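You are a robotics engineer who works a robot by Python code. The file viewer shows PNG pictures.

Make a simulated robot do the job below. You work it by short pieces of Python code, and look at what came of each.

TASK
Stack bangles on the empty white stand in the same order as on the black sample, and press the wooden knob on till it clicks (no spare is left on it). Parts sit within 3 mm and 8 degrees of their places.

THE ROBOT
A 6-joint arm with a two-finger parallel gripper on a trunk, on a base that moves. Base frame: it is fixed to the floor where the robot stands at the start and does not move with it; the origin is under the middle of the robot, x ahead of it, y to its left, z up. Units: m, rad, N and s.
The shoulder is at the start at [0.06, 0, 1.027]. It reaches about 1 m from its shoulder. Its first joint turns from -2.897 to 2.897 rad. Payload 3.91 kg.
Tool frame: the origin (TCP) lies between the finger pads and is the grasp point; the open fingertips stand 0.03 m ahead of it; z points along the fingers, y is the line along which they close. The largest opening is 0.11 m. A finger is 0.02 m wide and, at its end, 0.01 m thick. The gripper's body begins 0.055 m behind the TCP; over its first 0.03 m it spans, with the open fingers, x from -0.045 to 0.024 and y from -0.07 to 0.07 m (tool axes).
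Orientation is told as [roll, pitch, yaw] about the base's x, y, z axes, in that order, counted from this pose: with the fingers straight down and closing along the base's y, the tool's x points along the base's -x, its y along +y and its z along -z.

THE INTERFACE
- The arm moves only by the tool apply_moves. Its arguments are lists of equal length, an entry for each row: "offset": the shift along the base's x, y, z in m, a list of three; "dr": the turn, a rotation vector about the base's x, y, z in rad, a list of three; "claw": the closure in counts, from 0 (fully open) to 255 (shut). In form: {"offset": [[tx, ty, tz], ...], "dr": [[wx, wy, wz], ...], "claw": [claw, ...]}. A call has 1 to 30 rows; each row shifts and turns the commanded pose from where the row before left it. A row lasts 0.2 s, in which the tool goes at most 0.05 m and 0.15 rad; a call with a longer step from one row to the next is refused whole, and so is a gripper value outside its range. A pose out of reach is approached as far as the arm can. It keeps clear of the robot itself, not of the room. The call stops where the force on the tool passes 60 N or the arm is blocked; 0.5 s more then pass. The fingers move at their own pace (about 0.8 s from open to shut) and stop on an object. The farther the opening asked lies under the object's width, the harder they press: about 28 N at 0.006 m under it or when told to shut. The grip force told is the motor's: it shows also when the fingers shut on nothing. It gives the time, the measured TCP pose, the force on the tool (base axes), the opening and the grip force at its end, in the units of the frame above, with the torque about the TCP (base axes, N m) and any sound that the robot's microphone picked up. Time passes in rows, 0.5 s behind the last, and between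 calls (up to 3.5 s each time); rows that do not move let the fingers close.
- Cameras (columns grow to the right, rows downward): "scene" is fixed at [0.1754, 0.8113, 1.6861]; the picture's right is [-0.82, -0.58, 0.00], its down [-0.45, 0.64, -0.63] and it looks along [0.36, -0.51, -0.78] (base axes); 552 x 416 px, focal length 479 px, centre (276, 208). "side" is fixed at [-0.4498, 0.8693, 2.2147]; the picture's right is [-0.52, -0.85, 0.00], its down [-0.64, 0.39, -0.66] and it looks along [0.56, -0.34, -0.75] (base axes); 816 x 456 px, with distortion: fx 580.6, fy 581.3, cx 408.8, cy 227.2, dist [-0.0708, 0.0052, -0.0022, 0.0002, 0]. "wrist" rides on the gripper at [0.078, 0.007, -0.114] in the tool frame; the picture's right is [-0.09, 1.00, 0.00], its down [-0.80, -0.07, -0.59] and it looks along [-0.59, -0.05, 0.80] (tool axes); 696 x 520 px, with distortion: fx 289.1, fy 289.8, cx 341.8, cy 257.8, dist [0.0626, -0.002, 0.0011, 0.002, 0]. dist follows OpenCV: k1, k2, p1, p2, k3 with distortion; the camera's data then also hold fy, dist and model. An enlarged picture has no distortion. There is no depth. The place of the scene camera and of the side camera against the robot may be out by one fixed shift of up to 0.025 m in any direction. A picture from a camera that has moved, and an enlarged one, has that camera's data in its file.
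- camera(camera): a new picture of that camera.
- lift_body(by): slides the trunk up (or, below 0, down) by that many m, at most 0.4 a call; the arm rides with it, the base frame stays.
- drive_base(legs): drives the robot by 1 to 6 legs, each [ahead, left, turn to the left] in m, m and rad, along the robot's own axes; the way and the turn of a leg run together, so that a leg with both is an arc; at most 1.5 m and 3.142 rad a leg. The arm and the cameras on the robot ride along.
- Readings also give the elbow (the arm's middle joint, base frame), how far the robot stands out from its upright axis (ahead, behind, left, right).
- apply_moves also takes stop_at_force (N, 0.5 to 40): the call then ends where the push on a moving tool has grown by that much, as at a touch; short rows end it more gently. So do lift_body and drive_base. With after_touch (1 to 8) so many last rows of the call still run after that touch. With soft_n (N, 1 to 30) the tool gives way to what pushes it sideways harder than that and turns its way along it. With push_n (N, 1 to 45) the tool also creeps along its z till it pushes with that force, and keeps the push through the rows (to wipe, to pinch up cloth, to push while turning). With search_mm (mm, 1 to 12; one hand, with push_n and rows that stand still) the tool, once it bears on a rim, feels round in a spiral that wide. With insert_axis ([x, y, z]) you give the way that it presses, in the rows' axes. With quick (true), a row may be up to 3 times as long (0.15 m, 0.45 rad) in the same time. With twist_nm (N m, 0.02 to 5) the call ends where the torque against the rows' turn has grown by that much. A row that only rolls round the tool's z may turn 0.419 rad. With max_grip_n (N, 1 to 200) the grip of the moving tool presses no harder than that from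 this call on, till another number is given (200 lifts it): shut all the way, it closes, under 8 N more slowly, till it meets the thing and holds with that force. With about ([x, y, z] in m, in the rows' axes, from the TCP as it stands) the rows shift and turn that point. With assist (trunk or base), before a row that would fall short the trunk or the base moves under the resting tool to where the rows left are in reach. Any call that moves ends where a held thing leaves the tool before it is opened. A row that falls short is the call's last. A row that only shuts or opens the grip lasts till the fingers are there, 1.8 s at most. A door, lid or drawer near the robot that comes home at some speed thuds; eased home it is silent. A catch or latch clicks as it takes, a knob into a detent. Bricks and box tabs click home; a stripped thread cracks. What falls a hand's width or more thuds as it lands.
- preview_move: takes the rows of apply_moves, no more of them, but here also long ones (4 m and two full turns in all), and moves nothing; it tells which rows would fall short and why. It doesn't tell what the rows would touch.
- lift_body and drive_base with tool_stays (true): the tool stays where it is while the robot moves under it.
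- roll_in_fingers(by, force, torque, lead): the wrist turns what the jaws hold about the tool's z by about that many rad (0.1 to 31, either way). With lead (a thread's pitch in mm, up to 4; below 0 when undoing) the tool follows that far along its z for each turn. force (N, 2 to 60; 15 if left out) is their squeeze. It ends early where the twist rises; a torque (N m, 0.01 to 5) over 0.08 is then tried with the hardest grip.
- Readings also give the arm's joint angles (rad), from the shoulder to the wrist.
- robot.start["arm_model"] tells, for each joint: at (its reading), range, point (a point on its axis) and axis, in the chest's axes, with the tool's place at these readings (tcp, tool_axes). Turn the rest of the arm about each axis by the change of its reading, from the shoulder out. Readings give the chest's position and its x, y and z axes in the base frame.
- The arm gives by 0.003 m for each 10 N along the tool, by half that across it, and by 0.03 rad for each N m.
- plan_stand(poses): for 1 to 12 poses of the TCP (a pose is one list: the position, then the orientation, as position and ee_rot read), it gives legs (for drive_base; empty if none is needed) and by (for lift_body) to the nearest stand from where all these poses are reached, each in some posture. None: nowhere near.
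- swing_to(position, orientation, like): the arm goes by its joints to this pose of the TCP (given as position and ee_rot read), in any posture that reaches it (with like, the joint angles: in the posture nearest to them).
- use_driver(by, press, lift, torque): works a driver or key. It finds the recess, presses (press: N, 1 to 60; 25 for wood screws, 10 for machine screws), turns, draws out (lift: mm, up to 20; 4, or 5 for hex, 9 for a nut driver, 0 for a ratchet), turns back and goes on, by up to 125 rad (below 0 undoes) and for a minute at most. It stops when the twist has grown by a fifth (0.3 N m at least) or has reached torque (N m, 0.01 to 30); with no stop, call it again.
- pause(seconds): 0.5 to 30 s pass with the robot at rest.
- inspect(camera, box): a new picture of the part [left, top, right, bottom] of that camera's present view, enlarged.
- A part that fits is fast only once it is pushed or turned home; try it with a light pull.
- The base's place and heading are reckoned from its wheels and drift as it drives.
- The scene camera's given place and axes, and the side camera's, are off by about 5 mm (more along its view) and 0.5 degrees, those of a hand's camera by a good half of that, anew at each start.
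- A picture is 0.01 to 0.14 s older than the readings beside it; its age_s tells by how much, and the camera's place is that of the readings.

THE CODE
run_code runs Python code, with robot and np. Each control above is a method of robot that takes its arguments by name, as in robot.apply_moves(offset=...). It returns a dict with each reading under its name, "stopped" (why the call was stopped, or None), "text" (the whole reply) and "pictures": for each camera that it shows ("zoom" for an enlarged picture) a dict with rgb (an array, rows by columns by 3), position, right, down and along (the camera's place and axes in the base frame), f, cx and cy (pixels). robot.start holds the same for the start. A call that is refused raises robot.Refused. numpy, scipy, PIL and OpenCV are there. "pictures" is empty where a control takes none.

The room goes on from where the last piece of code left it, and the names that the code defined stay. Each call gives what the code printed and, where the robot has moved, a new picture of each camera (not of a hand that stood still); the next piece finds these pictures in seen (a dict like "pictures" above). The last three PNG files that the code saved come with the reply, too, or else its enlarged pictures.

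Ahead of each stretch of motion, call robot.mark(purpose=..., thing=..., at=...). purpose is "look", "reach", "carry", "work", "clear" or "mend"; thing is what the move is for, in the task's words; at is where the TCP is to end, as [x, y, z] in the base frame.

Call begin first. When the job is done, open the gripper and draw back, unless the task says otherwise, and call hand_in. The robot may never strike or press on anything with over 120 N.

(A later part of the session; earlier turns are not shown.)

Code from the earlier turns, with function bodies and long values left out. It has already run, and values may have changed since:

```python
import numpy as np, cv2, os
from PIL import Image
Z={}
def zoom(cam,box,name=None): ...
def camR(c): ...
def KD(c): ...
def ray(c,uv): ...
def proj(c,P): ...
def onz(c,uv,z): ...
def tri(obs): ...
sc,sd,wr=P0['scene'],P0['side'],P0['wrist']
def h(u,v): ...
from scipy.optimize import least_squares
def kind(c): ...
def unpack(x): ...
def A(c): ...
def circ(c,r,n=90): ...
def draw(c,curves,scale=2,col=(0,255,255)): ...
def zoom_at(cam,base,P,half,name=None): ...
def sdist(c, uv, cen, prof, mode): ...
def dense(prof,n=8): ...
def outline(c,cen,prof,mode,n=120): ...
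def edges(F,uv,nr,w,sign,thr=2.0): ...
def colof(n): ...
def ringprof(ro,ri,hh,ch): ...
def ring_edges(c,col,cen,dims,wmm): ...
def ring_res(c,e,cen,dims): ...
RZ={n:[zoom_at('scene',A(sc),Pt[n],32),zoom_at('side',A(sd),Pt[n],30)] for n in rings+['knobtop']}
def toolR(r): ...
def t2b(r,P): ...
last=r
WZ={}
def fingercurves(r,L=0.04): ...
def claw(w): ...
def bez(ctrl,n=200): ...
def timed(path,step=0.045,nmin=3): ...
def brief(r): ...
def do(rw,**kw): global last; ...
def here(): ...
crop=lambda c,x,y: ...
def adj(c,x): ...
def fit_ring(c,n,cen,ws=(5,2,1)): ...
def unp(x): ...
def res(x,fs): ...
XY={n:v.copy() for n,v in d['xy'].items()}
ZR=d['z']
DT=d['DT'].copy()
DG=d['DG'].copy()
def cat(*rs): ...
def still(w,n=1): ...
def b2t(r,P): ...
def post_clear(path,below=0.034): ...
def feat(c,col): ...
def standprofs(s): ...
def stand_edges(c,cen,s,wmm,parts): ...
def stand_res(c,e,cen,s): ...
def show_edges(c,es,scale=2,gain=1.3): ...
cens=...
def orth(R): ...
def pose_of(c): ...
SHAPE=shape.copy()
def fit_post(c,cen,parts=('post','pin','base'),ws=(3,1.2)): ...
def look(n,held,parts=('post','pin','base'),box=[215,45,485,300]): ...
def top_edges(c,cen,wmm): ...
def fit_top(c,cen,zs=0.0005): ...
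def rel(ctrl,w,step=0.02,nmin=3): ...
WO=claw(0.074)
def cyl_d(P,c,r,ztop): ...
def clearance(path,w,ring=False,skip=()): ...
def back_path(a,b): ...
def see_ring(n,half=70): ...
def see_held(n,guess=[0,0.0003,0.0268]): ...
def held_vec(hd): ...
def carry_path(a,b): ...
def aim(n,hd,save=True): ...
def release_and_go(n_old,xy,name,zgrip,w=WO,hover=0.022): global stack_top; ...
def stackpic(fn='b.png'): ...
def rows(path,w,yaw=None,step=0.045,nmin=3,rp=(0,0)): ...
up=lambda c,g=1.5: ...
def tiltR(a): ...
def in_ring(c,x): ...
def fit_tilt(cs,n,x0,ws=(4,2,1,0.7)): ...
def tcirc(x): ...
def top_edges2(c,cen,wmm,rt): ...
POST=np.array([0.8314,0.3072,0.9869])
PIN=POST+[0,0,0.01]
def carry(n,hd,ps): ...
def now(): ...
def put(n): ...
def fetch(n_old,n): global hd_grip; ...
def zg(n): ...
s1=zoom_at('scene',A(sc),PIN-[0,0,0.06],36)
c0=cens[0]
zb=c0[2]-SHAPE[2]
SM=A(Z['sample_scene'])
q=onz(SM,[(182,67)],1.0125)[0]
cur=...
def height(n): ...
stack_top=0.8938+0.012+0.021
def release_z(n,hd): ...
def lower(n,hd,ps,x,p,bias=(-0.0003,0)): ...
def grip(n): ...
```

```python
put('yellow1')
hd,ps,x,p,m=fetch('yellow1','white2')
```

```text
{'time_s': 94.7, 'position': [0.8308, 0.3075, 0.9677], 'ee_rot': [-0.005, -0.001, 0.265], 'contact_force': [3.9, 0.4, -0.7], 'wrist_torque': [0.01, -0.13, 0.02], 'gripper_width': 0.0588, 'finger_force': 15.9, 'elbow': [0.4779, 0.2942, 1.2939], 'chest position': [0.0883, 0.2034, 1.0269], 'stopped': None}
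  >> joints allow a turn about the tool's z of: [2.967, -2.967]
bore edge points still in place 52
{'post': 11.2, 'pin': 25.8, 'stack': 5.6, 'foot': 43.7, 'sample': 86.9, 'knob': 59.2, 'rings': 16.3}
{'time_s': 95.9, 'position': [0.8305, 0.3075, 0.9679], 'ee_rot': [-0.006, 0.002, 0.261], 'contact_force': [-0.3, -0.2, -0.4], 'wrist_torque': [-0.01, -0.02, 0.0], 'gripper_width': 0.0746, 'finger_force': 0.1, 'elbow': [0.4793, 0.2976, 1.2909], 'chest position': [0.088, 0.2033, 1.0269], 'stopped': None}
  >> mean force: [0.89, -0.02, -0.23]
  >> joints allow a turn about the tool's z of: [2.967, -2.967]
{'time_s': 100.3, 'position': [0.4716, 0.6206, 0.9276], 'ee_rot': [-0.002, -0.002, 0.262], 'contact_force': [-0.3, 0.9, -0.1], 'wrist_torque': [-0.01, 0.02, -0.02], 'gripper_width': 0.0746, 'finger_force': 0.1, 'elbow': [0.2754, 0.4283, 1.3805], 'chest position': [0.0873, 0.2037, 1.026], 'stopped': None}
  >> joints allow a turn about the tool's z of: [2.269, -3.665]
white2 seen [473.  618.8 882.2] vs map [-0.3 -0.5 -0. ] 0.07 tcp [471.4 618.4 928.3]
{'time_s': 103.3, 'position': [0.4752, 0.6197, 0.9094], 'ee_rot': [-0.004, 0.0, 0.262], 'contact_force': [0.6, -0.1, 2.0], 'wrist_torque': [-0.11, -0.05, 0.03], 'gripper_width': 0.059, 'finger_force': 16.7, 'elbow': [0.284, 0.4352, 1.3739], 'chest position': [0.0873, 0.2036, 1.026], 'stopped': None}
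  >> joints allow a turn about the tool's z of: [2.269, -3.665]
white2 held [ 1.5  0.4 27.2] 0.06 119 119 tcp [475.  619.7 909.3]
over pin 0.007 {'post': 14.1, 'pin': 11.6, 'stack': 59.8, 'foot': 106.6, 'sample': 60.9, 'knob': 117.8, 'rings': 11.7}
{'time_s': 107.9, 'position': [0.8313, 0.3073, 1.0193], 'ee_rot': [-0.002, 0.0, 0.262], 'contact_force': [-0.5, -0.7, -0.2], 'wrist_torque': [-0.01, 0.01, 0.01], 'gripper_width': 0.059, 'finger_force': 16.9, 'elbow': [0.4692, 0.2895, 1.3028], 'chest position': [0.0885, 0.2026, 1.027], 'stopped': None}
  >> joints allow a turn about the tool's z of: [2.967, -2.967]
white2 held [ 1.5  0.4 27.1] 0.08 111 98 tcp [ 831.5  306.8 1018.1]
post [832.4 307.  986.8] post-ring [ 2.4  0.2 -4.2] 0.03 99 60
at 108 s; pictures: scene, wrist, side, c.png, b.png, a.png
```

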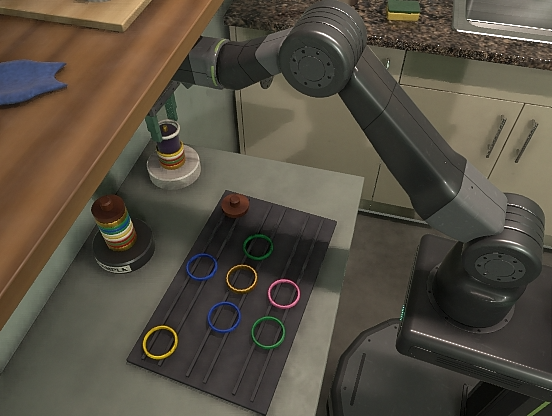

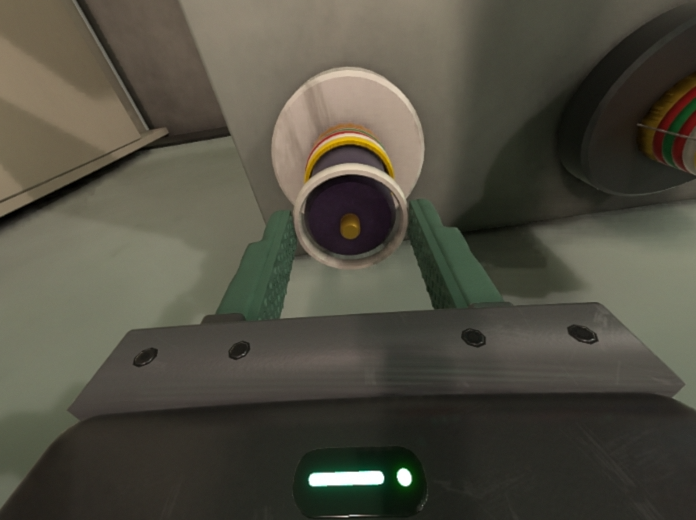

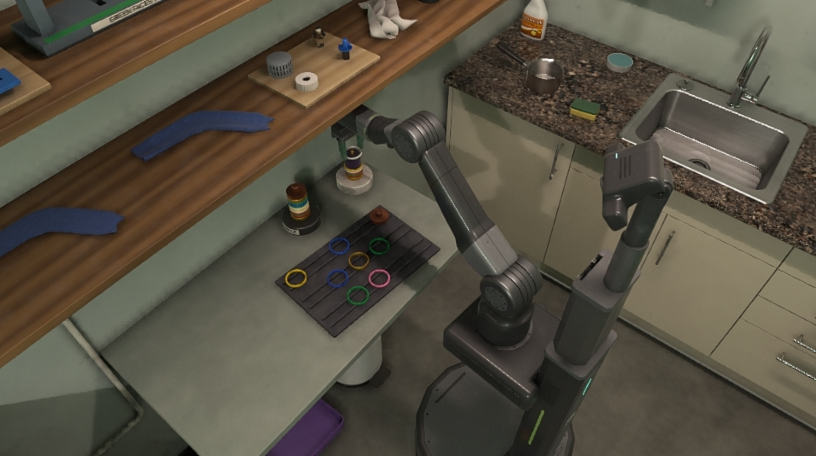

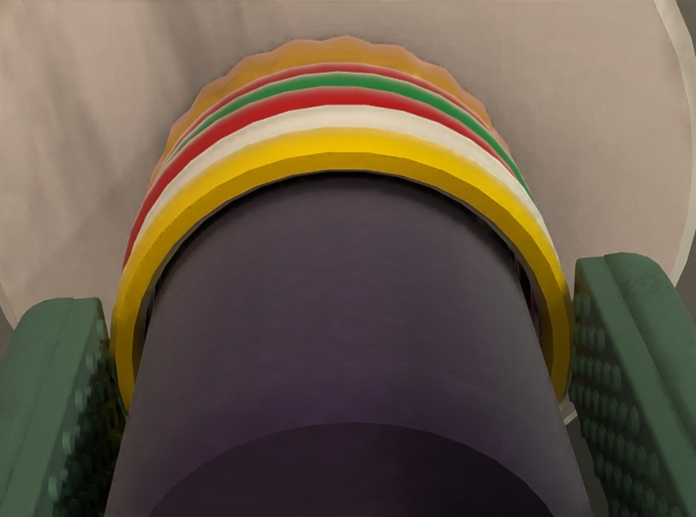

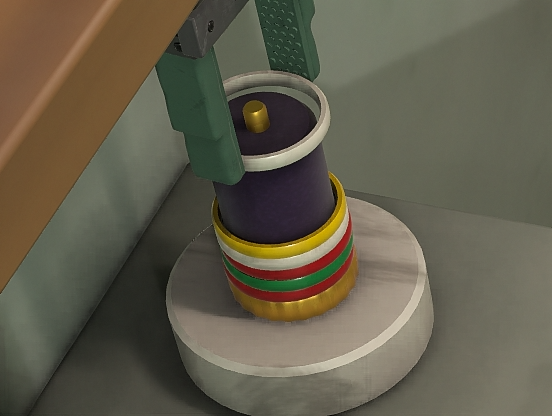

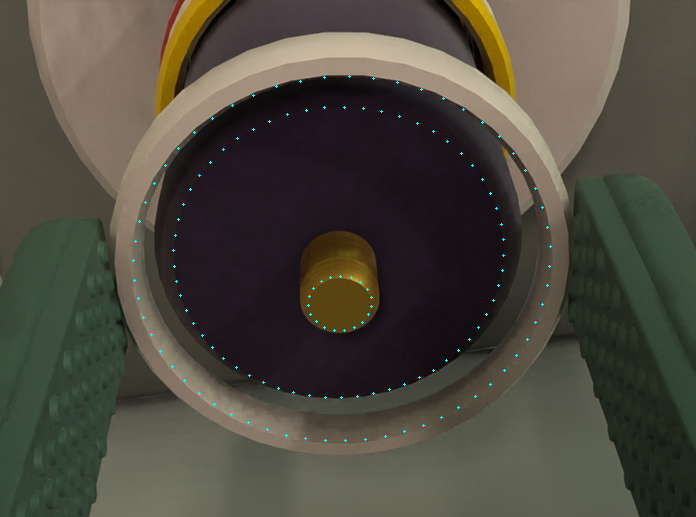

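```python
def lower(n,hd,ps,x,p):
    dxy=(p-x)[:2]*[0.9,0.8];assert np.linalg.norm(dxy)<0.004
    zc=POST[2]+(x[2]-p[2])+hd[2];dz=release_z(n,hd)-zc
    first=[[*(dxy*0.7),-0.001],[*(dxy*0.3),-0.002],[0,0,-0.003]];rest=dz+0.006
    k=max(1,int(np.ceil(-rest/0.0049)));off=first+[[0,0,rest/k]]*k
    do(dict(offset=off,dr=[[0,0,0]]*len(off),claw=[255]*len(off)),stop_at_force=5)
put('white2')
hd,ps,x,p,m=fetch('white2','green2')
```

```text
{'time_s': 111.0, 'position': [0.8341, 0.3067, 0.9752], 'ee_rot': [-0.001, 0.0, 0.264], 'contact_force': [-1.9, 0.7, -1.0], 'wrist_torque': [0.02, 0.01, 0.01], 'gripper_width': 0.059, 'finger_force': 16.3, 'elbow': [0.4813, 0.2929, 1.2885], 'chest position': [0.0885, 0.2026, 1.0269], 'stopped': "stopped in row 12: the force on the tool changed by as much as was asked; the commanded pose now lies on the row's line, as far along as the tool got"}
  >> joints allow a turn about the tool's z of: [2.967, -2.967]
  >> stopped in row 12: the force on the tool changed by as much as was asked; the commanded pose now lies on the row's line, as far along as the tool got
bore edge points still in place 57
Traceback (most recent call last):
  File "code42", line 8, in <module>
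    put('white2')
    ~~~^^^^^^^^^^
  File "code37", line 13, in put
    assert not last['stopped'] and np.linalg.norm(last['contact_force'])<4 and 0.056<last['gripper_width']<0.062 and (ri<0.0006).sum()>30
           ^^^^^^^^^^^^^^^^^^^^^^^^^^^^^^^^^^^^^^^^^^^^^^^^^^^^^^^^^^^^^^^^^^^^^^^^^^^^^^^^^^^^^^^^^^^^^^^^^^^^^^^^^^^^^^^^^^^^^^^^^^^^^^
AssertionError
at 111 s; pictures: scene, wrist, side, c.png
```

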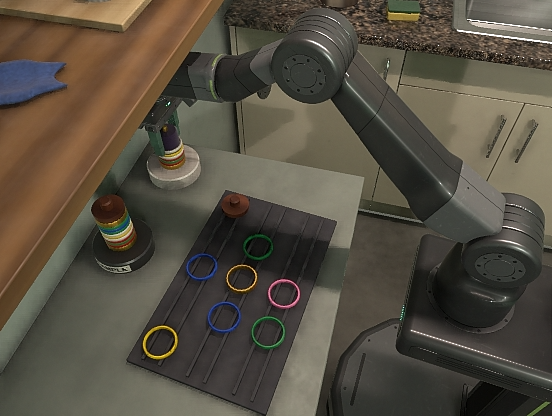

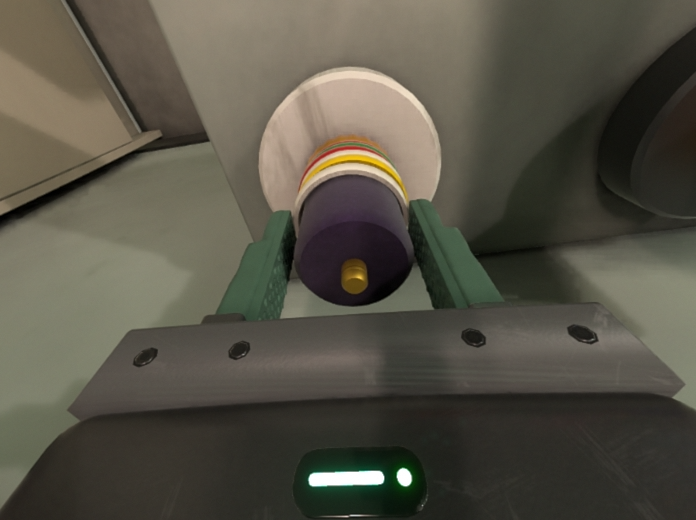

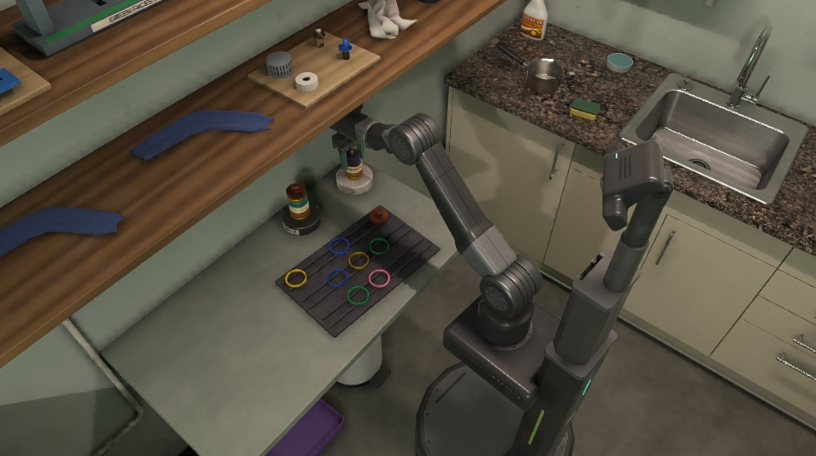

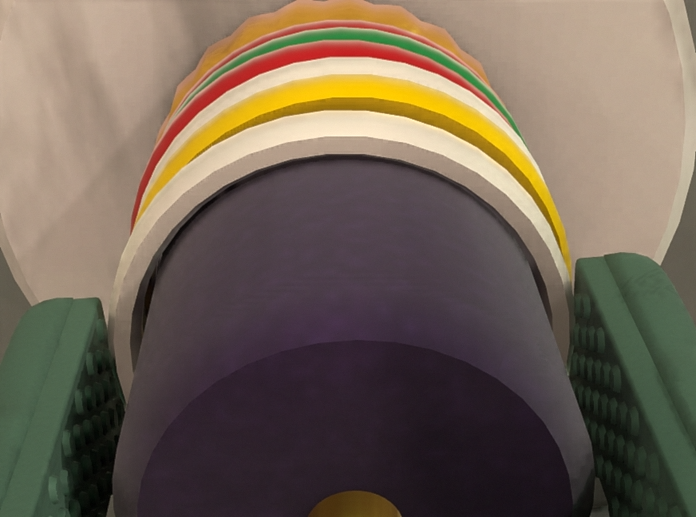

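```python
def put(n):
    lower(n,hd,ps,x,p)
    c=zoom('wrist',[275,135,430,265]);q=pose_of(c);Image.fromarray(c['rgb']).save('c.png')
    cen=t2b(q,hd);d_=DG if 'gold' in n else DT
    e=ring_edges(A(c),colof(n),cen,d_,1.5);ri=np.abs(sdist(A(c),e[1],cen,ringprof(*d_)[1],'in')) if len(e[1]) else np.array([1.]);print('bore edge points still in place',(ri<0.0006).sum())
    assert here()[2]-release_z(n,hd)<0.005 and np.linalg.norm(last['contact_force'])<6 and 0.056<last['gripper_width']<0.062 and (ri<0.0006).sum()>30
hd,ps,x,p,m=fetch('white2','green2')
```

```text
{'post': 10.8, 'pin': 30.8, 'stack': 4.9, 'foot': 51.2, 'sample': 127.4, 'knob': 46.6, 'rings': 10.7}
{'time_s': 112.0, 'position': [0.8367, 0.3089, 0.9768], 'ee_rot': [0.0, 0.004, 0.263], 'contact_force': [-0.4, -0.2, 0.6], 'wrist_torque': [-0.02, -0.02, 0.0], 'gripper_width': 0.0745, 'finger_force': 0.0, 'elbow': [0.4813, 0.2929, 1.2885], 'chest position': [0.0887, 0.2025, 1.027], 'stopped': None}
  >> mean force: [-0.21, 0.13, -0.11]
  >> joints allow a turn about the tool's z of: [2.967, -2.967]
{'time_s': 114.6, 'position': [0.5341, 0.3845, 0.9298], 'ee_rot': [-0.002, 0.004, 0.263], 'contact_force': [-0.2, 0.1, 0.0], 'wrist_torque': [0.01, -0.01, -0.01], 'gripper_width': 0.0745, 'finger_force': 0.1, 'elbow': [0.3028, 0.3175, 1.4175], 'chest position': [0.0869, 0.2032, 1.0277], 'stopped': None}
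  >> joints allow a turn about the tool's z of: [2.618, -3.316]
green2 seen [533.8 381.5 883.2] vs map [-0.9 -0.6  1. ] 0.09 tcp [532.4 383.5 931.5]
{'time_s': 117.5, 'position': [0.5345, 0.3821, 0.9105], 'ee_rot': [0.0, 0.004, 0.263], 'contact_force': [0.1, 0.3, 1.8], 'wrist_torque': [0.02, -0.01, 0.0], 'gripper_width': 0.0585, 'finger_force': 16.7, 'elbow': [0.3187, 0.3269, 1.408], 'chest position': [0.0868, 0.2031, 1.0277], 'stopped': None}
  >> joints allow a turn about the tool's z of: [2.618, -3.316]
green2 held [ 0.1  0.5 27.8] 0.09 119 120 tcp [533.9 382.4 908.9]
over pin 0.007 {'post': 15.0, 'pin': 13.5, 'stack': 53.4, 'foot': 107.2, 'sample': 117.3, 'knob': 46.8, 'rings': 11.9}
{'time_s': 121.2, 'position': [0.8332, 0.3069, 1.0176], 'ee_rot': [0.0, 0.004, 0.263], 'contact_force': [0.5, 0.0, -0.1], 'wrist_torque': [0.01, 0.02, 0.0], 'gripper_width': 0.0585, 'finger_force': 16.3, 'elbow': [0.4702, 0.2917, 1.3035], 'chest position': [0.0881, 0.2017, 1.0264], 'stopped': None}
  >> joints allow a turn about the tool's z of: [2.967, -2.967]
green2 held [ 0.2  0.4 27.8] 0.12 120 120 tcp [ 832.3  306.5 1017.2]
post [831.  307.7 987.5] post-ring [-1.   0.9 -1.9] 0.08 98 60
at 121 s; pictures: scene, wrist, side, b.png, a.png
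```

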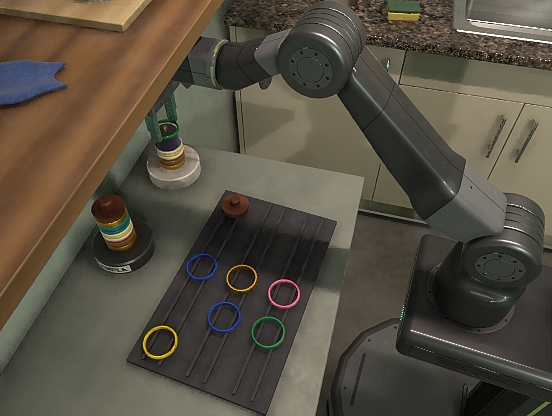

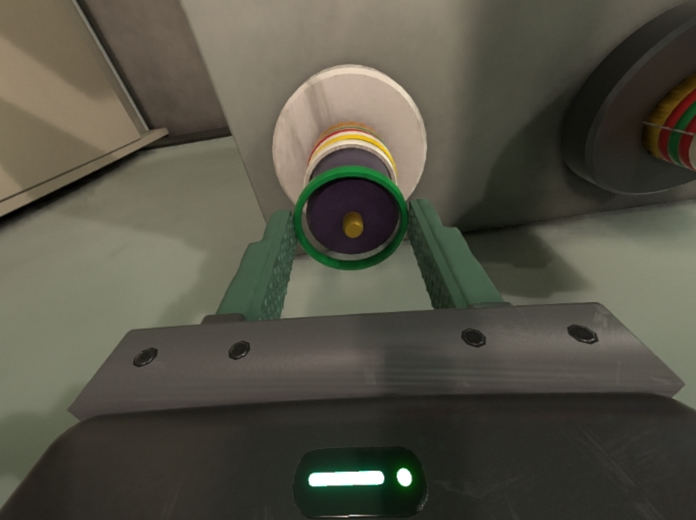

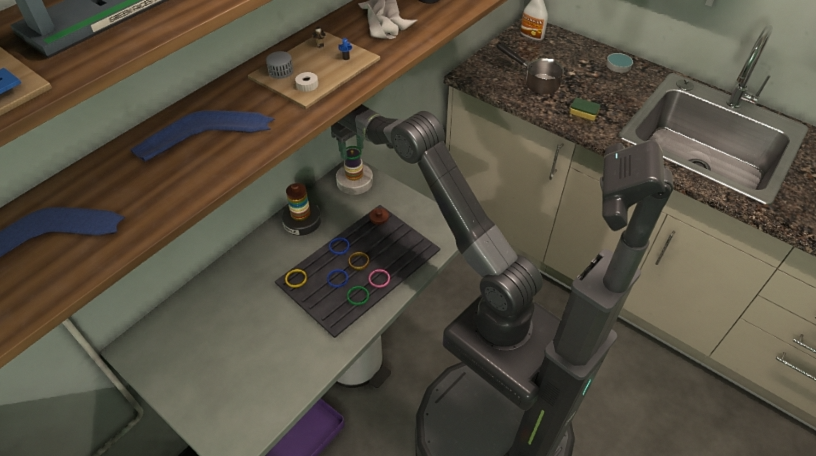

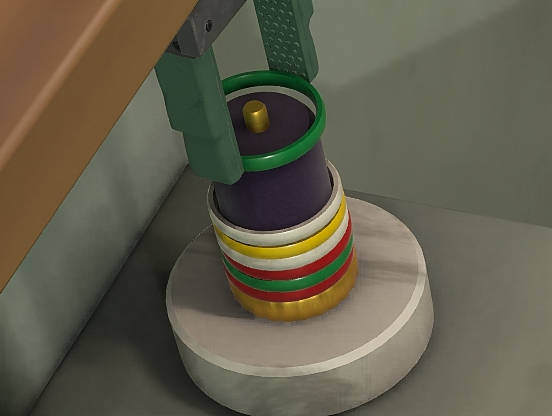

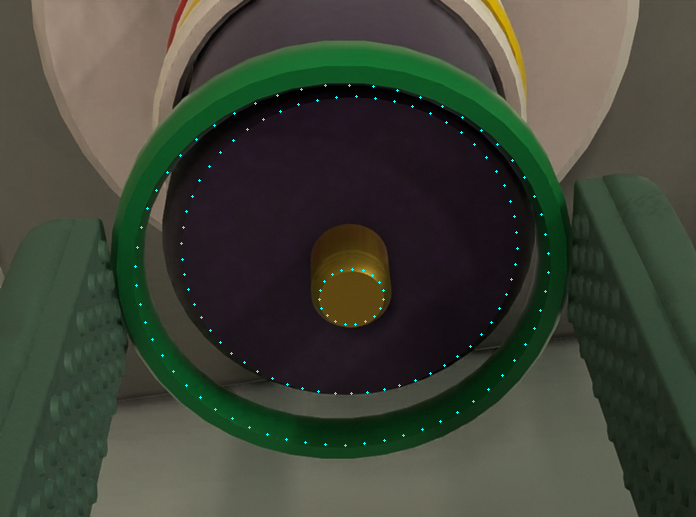

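```python
put('green2')
hd,ps,x,p,m=fetch('green2','blue1')
```

```text
{'time_s': 123.5, 'position': [0.8322, 0.306, 0.981], 'ee_rot': [0.0, 0.004, 0.261], 'contact_force': [0.4, 1.2, 0.2], 'wrist_torque': [0.02, -0.03, 0.0], 'gripper_width': 0.0585, 'finger_force': 16.1, 'elbow': [0.4753, 0.2904, 1.2954], 'chest position': [0.0881, 0.2017, 1.0264], 'stopped': None}
  >> joints allow a turn about the tool's z of: [2.967, -2.967]
bore edge points still in place 53
{'post': 10.6, 'pin': 30.6, 'stack': 4.6, 'foot': 57.0, 'sample': 87.8, 'knob': 54.1, 'rings': 17.2}
{'time_s': 124.3, 'position': [0.8324, 0.3055, 0.9812], 'ee_rot': [0.0, 0.006, 0.261], 'contact_force': [-0.1, -0.5, -0.8], 'wrist_torque': [-0.01, -0.02, -0.02], 'gripper_width': 0.0743, 'finger_force': 0.0, 'elbow': [0.4753, 0.2904, 1.2954], 'chest position': [0.0881, 0.2017, 1.0264], 'stopped': None}
  >> mean force: [0.09, 0.37, -0.28]
  >> joints allow a turn about the tool's z of: [2.967, -2.967]
{'time_s': 127.7, 'position': [0.5968, 0.4812, 0.9337], 'ee_rot': [0.0, 0.006, 0.261], 'contact_force': [-1.0, -0.5, 0.7], 'wrist_torque': [-0.01, 0.0, -0.01], 'gripper_width': 0.0743, 'finger_force': 0.1, 'elbow': [0.3412, 0.3713, 1.3818], 'chest position': [0.0877, 0.2033, 1.0281], 'stopped': None}
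  >> joints allow a turn about the tool's z of: [2.618, -3.316]
blue1 seen [595.  482.1 882.9] vs map [-1.2 -0.4  0.7] 0.07 tcp [595.6 481.1 933.6]
{'time_s': 130.9, 'position': [0.596, 0.4821, 0.9085], 'ee_rot': [-0.003, 0.004, 0.264], 'contact_force': [-0.2, 0.6, 0.3], 'wrist_torque': [0.01, -0.01, -0.03], 'gripper_width': 0.0586, 'finger_force': 16.1, 'elbow': [0.3535, 0.3774, 1.3716], 'chest position': [0.0877, 0.2034, 1.0281], 'stopped': None}
  >> joints allow a turn about the tool's z of: [2.618, -3.316]
blue1 held [-0.4  0.4 25.9] 0.09 120 120 tcp [595.8 482.8 907.9]
over pin 0.0064 {'post': 13.1, 'pin': 11.6, 'stack': 44.5, 'foot': 105.3, 'sample': 72.5, 'knob': 81.2, 'rings': 24.7}
{'time_s': 135.0, 'position': [0.8341, 0.307, 1.016], 'ee_rot': [-0.001, 0.004, 0.264], 'contact_force': [-0.2, 0.3, 0.0], 'wrist_torque': [-0.01, -0.01, 0.0], 'gripper_width': 0.0586, 'finger_force': 15.5, 'elbow': [0.4698, 0.2933, 1.301], 'chest position': [0.0879, 0.2041, 1.0275], 'stopped': None}
  >> joints allow a turn about the tool's z of: [2.967, -2.967]
blue1 held [-0.5  0.4 25.9] 0.12 120 120 tcp [ 831.9  308.  1015.3]
post [831.5 307.7 987.4] post-ring [-0.7 -0.8 -2. ] 0.09 96 58
at 135 s; pictures: scene, wrist, side, c.png, b.png, a.png
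```

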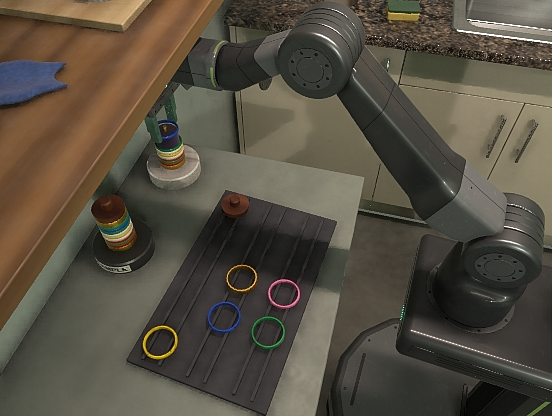

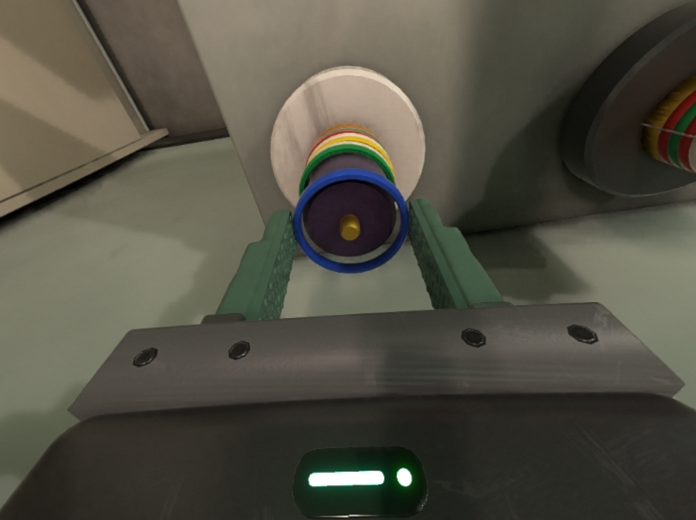

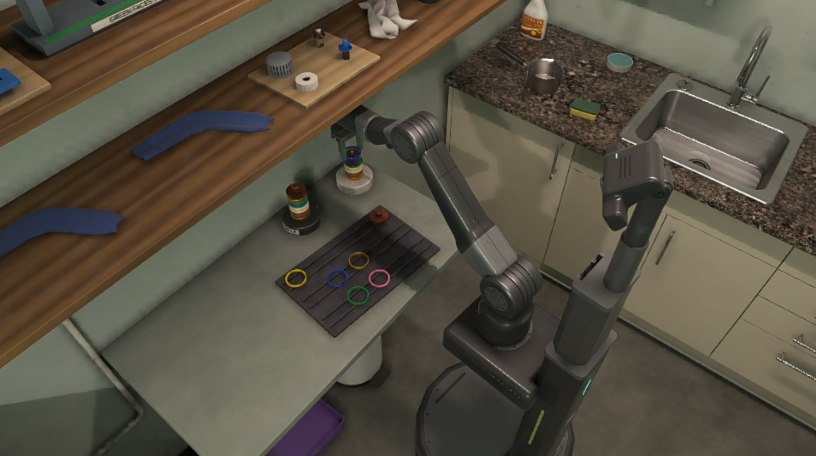

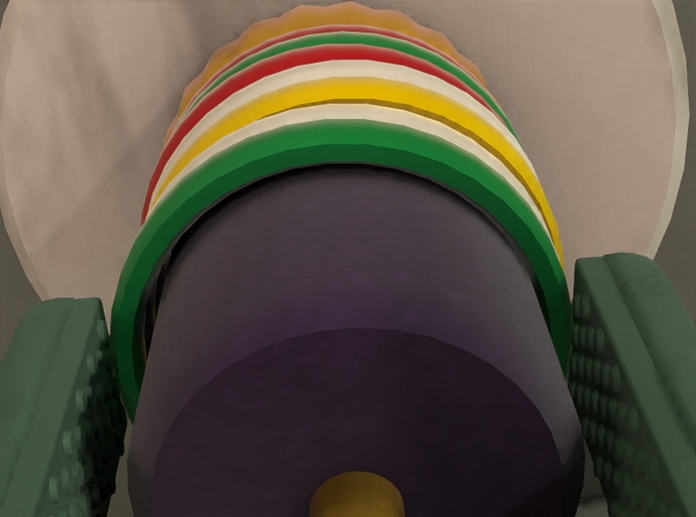

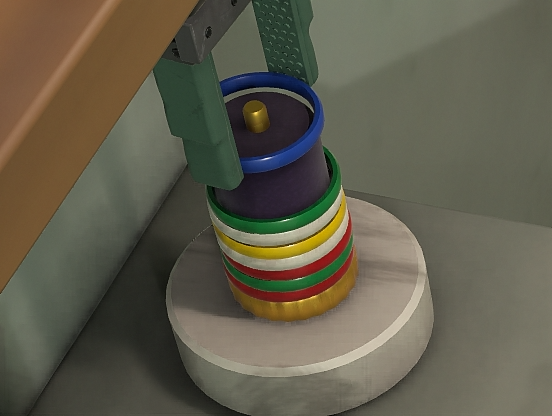

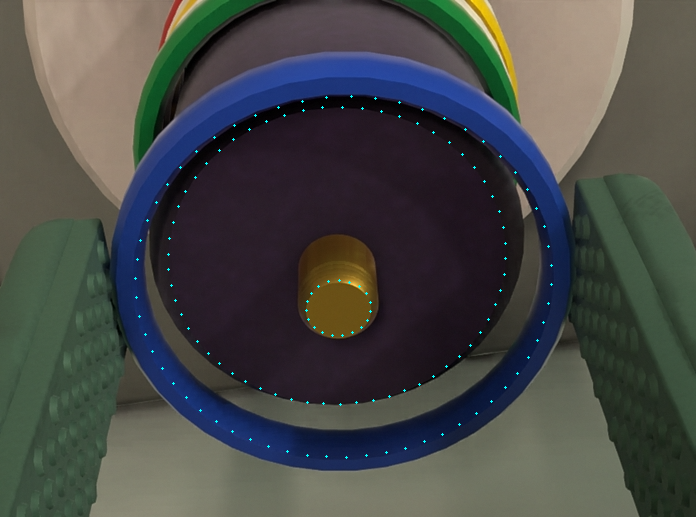

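```python
put('blue1')
hd,ps,x,p,m=fetch('blue1','green3')
```

```text
{'time_s': 137.0, 'position': [0.8318, 0.3073, 0.9875], 'ee_rot': [-0.001, 0.004, 0.264], 'contact_force': [0.5, -0.3, -0.1], 'wrist_torque': [0.01, -0.02, 0.02], 'gripper_width': 0.0586, 'finger_force': 16.5, 'elbow': [0.475, 0.2936, 1.2959], 'chest position': [0.0879, 0.2042, 1.0275], 'stopped': None}
  >> joints allow a turn about the tool's z of: [2.967, -2.967]
bore edge points still in place 54
{'post': 11.7, 'pin': 31.7, 'stack': 6.0, 'foot': 63.5, 'sample': 117.0, 'knob': 69.1, 'rings': 16.4}
{'time_s': 137.8, 'position': [0.8314, 0.3076, 0.9877], 'ee_rot': [-0.001, 0.004, 0.264], 'contact_force': [0.6, 0.4, -0.2], 'wrist_torque': [0.01, -0.03, 0.01], 'gripper_width': 0.0748, 'finger_force': 0.1, 'elbow': [0.475, 0.2936, 1.2959], 'chest position': [0.0879, 0.2041, 1.0275], 'stopped': None}
  >> mean force: [0.26, 0.05, 0.01]
  >> joints allow a turn about the tool's z of: [2.967, -2.967]
{'time_s': 141.4, 'position': [0.4109, 0.5185, 0.9305], 'ee_rot': [-0.003, 0.002, 0.264], 'contact_force': [0.2, -0.8, 0.2], 'wrist_torque': [0.01, -0.02, 0.05], 'gripper_width': 0.0748, 'finger_force': 0.1, 'elbow': [0.2378, 0.3639, 1.4248], 'chest position': [0.0866, 0.2036, 1.0264], 'stopped': None}
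  >> joints allow a turn about the tool's z of: [2.269, -3.665]
green3 seen [411.8 519.9 881.5] vs map [-0.   0.9 -0.7] 0.09 tcp [411.  518.5 929.3]
{'time_s': 145.3, 'position': [0.4123, 0.52, 0.9092], 'ee_rot': [0.002, 0.0, 0.264], 'contact_force': [0.0, 0.0, 1.5], 'wrist_torque': [0.04, 0.03, 0.05], 'gripper_width': 0.0587, 'finger_force': 15.9, 'elbow': [0.2455, 0.3807, 1.4148], 'chest position': [0.0865, 0.2036, 1.0264], 'stopped': None}
  >> joints allow a turn about the tool's z of: [2.269, -3.665]
green3 held [ 0.   0.4 26.7] 0.09 120 120 tcp [409.4 519.7 907.5]
over pin 0.007 {'post': 14.0, 'pin': 11.1, 'stack': 38.3, 'foot': 106.1, 'sample': 99.4, 'knob': 100.1, 'rings': 12.9}
{'time_s': 150.0, 'position': [0.8337, 0.3062, 1.0177], 'ee_rot': [0.002, 0.0, 0.262], 'contact_force': [0.0, -0.2, -0.3], 'wrist_torque': [0.01, -0.01, -0.02], 'gripper_width': 0.0587, 'finger_force': 16.6, 'elbow': [0.4698, 0.2904, 1.3034], 'chest position': [0.0881, 0.2032, 1.0272], 'stopped': None}
  >> joints allow a turn about the tool's z of: [2.967, -2.967]
green3 held [-0.   0.4 26.8] 0.12 120 120 tcp [ 832.6  306.4 1017.9]
post [831.6 307.7 987.2] post-ring [-0.9  0.9 -3.9] 0.06 89 60
at 150 s; pictures: scene, wrist, side, c.png, b.png, a.png
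```

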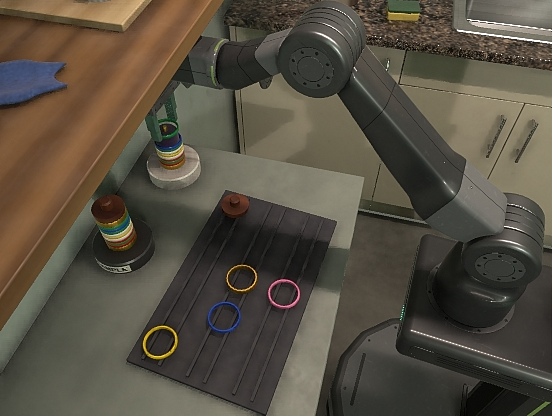

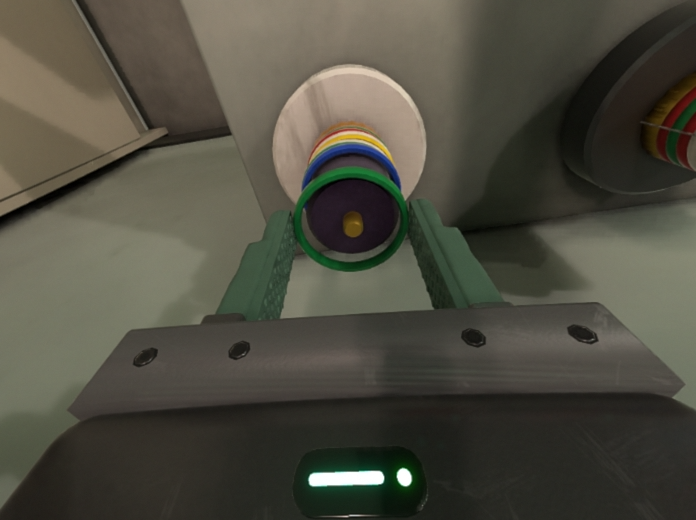

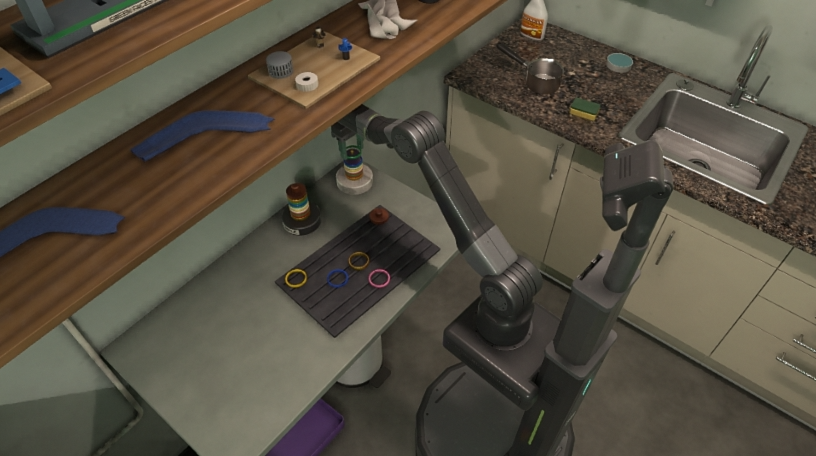

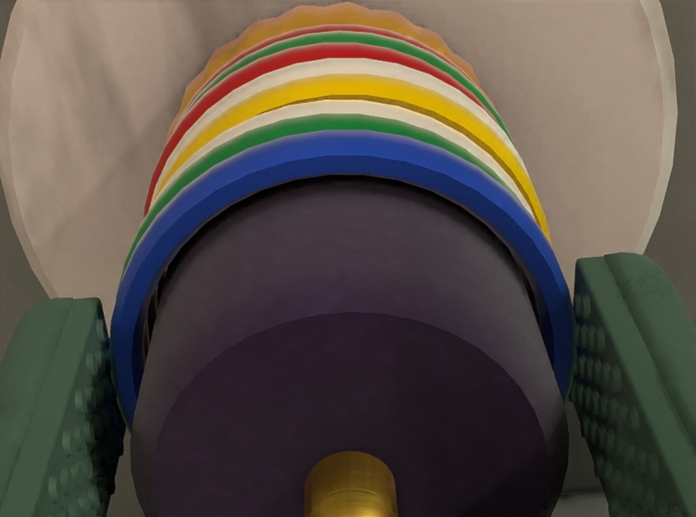

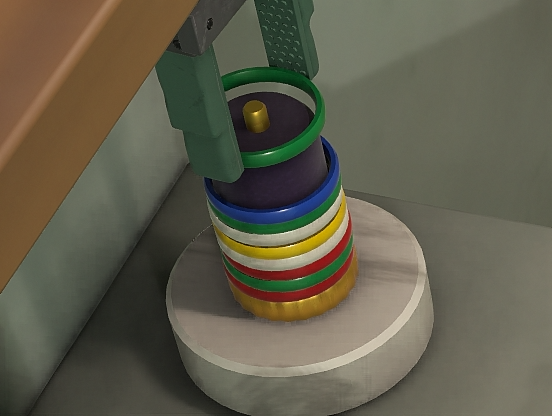

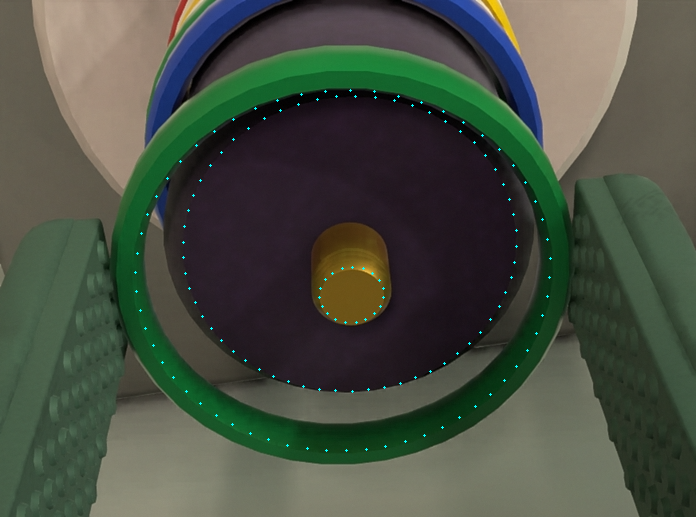

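```python
REF=[(zoom('wrist',[245,55,455,290]),p.copy())]
put('green3')
hd,ps,x,p,m=fetch('green3','gold2')
REF.append((zoom('wrist',[245,55,455,290]),p.copy()))
```

```text
{'time_s': 151.8, 'position': [0.8311, 0.3064, 0.9938], 'ee_rot': [0.002, -0.002, 0.264], 'contact_force': [0.5, -0.1, 0.5], 'wrist_torque': [0.04, -0.04, 0.03], 'gripper_width': 0.0587, 'finger_force': 16.2, 'elbow': [0.4738, 0.2922, 1.2978], 'chest position': [0.088, 0.2033, 1.0272], 'stopped': None}
  >> joints allow a turn about the tool's z of: [2.967, -2.967]
bore edge points still in place 52
{'post': 11.3, 'pin': 31.3, 'stack': 5.3, 'foot': 69.8, 'sample': 121.2, 'knob': 64.9, 'rings': 16.7}
{'time_s': 152.6, 'position': [0.8297, 0.308, 0.992], 'ee_rot': [0.002, 0.0, 0.264], 'contact_force': [0.7, 1.2, 0.4], 'wrist_torque': [-0.04, 0.02, 0.01], 'gripper_width': 0.0746, 'finger_force': 0.1, 'elbow': [0.4717, 0.295, 1.3018], 'chest position': [0.0881, 0.2032, 1.0272], 'stopped': None}
  >> mean force: [0.53, -0.05, 0.38]
  >> joints allow a turn about the tool's z of: [2.967, -2.967]
{'time_s': 156.0, 'position': [0.5152, 0.4617, 0.9381], 'ee_rot': [0.002, 0.0, 0.264], 'contact_force': [1.6, 0.1, -0.5], 'wrist_torque': [0.01, 0.0, 0.0], 'gripper_width': 0.0746, 'finger_force': 0.1, 'elbow': [0.2903, 0.3499, 1.4133], 'chest position': [0.0878, 0.2035, 1.0267], 'stopped': None}
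  >> joints allow a turn about the tool's z of: [2.443, -3.491]
gold2 seen [514.3 461.8 885.7] vs map [0.1 0.6 0.4] 0.24 tcp [515.2 462.3 937.9]
{'time_s': 158.9, 'position': [0.5135, 0.461, 0.9097], 'ee_rot': [0.0, 0.0, 0.262], 'contact_force': [0.8, -0.3, -0.3], 'wrist_torque': [-0.01, 0.0, 0.0], 'gripper_width': 0.0586, 'finger_force': 15.8, 'elbow': [0.3026, 0.3583, 1.4027], 'chest position': [0.0879, 0.2036, 1.0267], 'stopped': None}
  >> joints allow a turn about the tool's z of: [2.443, -3.491]
gold2 held [-0.4  0.4 24.7] 0.22 120 120 tcp [513.6 461.6 911.1]
over pin 0.007 {'post': 14.4, 'pin': 12.5, 'stack': 31.8, 'foot': 106.6, 'sample': 99.7, 'knob': 82.6, 'rings': 12.0}
{'time_s': 163.2, 'position': [0.8318, 0.3054, 1.0161], 'ee_rot': [0.0, -0.002, 0.264], 'contact_force': [-0.4, -0.2, 0.4], 'wrist_torque': [-0.01, 0.04, -0.01], 'gripper_width': 0.0585, 'finger_force': 15.6, 'elbow': [0.4712, 0.2901, 1.3036], 'chest position': [0.0885, 0.2023, 1.027], 'stopped': None}
  >> joints allow a turn about the tool's z of: [2.967, -2.967]
gold2 held [-0.4  0.4 24.8] 0.21 120 116 tcp [ 829.6  305.1 1016.6]
post [830.1 307.  987.4] post-ring [ 0.2  1.5 -4.4] 0.08 93 60
at 163 s; pictures: scene, wrist, side, c.png, b.png, a.png
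```

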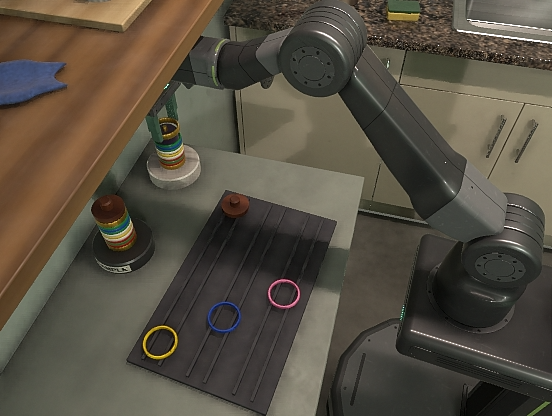

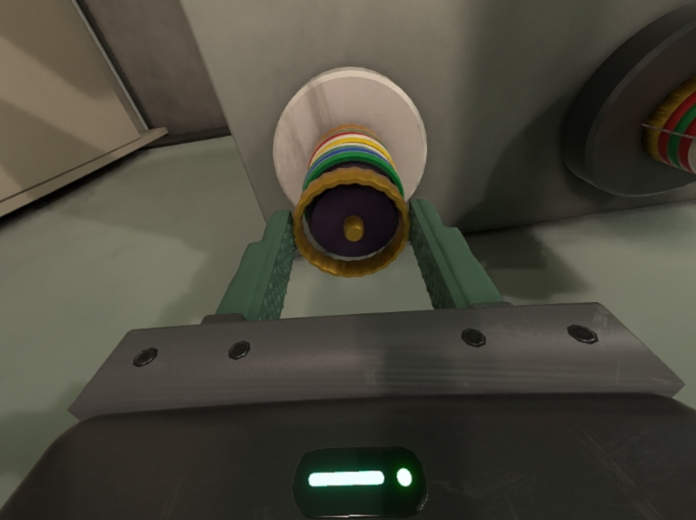

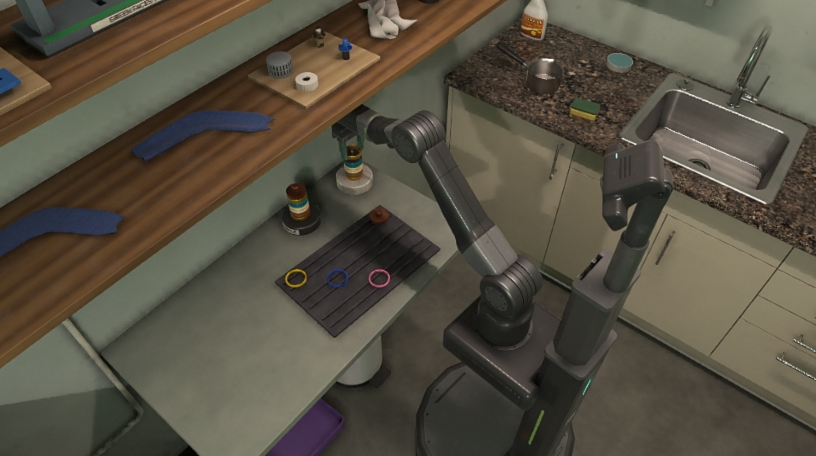

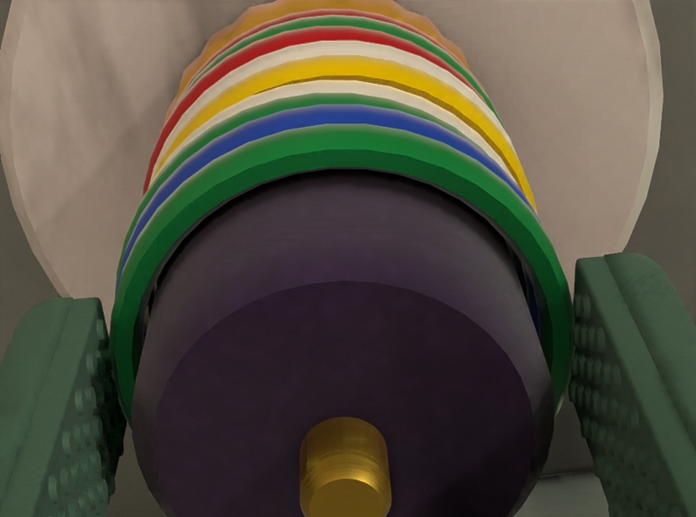

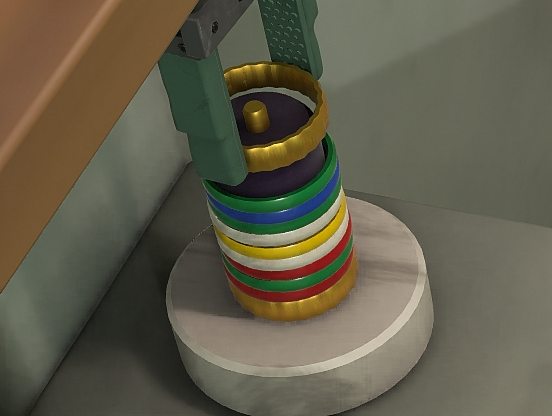

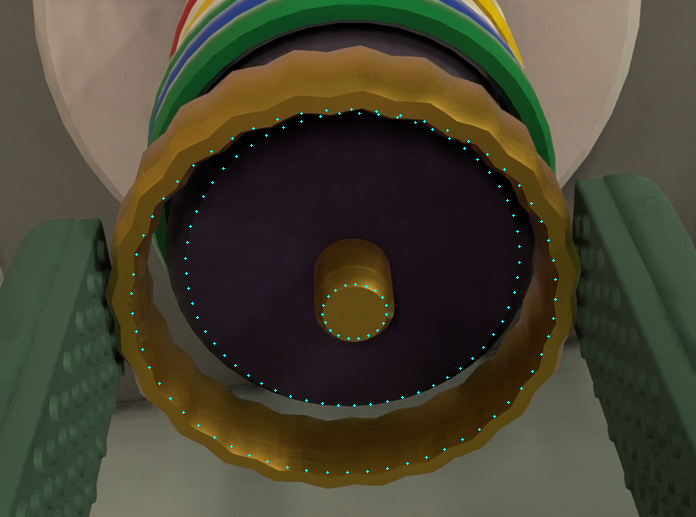

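```python
def knobprof(k): return dense([(k[0],0),(k[0],k[1])],10)
def knob_edges(c,cen,k,wmm):
    w=max(2,wmm*1e-3*c['f']/np.linalg.norm(c['position']-cen))
    return edges(feat(c,'red'),*outline(c,cen,knobprof(k),'out',140),w,-1,thr=1.5)
cs=[A(RZ['knobtop'][0]),A(RZ['knobtop'][1]),A(WZ['knobtop'])];v=np.array([0.638,0.3235,ZR,0.029,0.011])
for wmm in(3,1.5,1):
    es=[knob_edges(c,v[:3],v[3:],wmm) for c in cs]
    s=least_squares(lambda v:np.concatenate([sdist(c,e,v[:3],knobprof(v[3:]),'out') for c,e in zip(cs,es)])*1e3,v,x_scale=.001,loss='cauchy',f_scale=.3);v=s.x
print(v*1e3,np.median(abs(s.fun)));KV=v.copy()
def knobcur(b,k=None):
    k=KV[3:] if k is None else k
    return [circ(b+[0,0,z],r,60) for r,z in((k[0],0),(k[0],k[1]),(.011,k[1]),(.011,.023),(.008,.026))]
Image.fromarray(draw(cs[0],knobcur(v[:3]),2)).save('a.png')
put('gold2')
```

```text
[636.8328 324.8864 879.2422  29.2535  11.2579] 0.11660711714134818
{'time_s': 164.6, 'position': [0.8314, 0.3086, 1.0032], 'ee_rot': [0.0, -0.002, 0.264], 'contact_force': [-0.3, -0.5, -0.7], 'wrist_torque': [0.0, 0.03, -0.01], 'gripper_width': 0.0585, 'finger_force': 16.1, 'elbow': [0.4712, 0.2911, 1.3007], 'chest position': [0.0885, 0.2023, 1.027], 'stopped': None}
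  >> joints allow a turn about the tool's z of: [2.967, -2.967]
bore edge points still in place 53
at 165 s; pictures: scene, wrist, side, a.png, c.png
```

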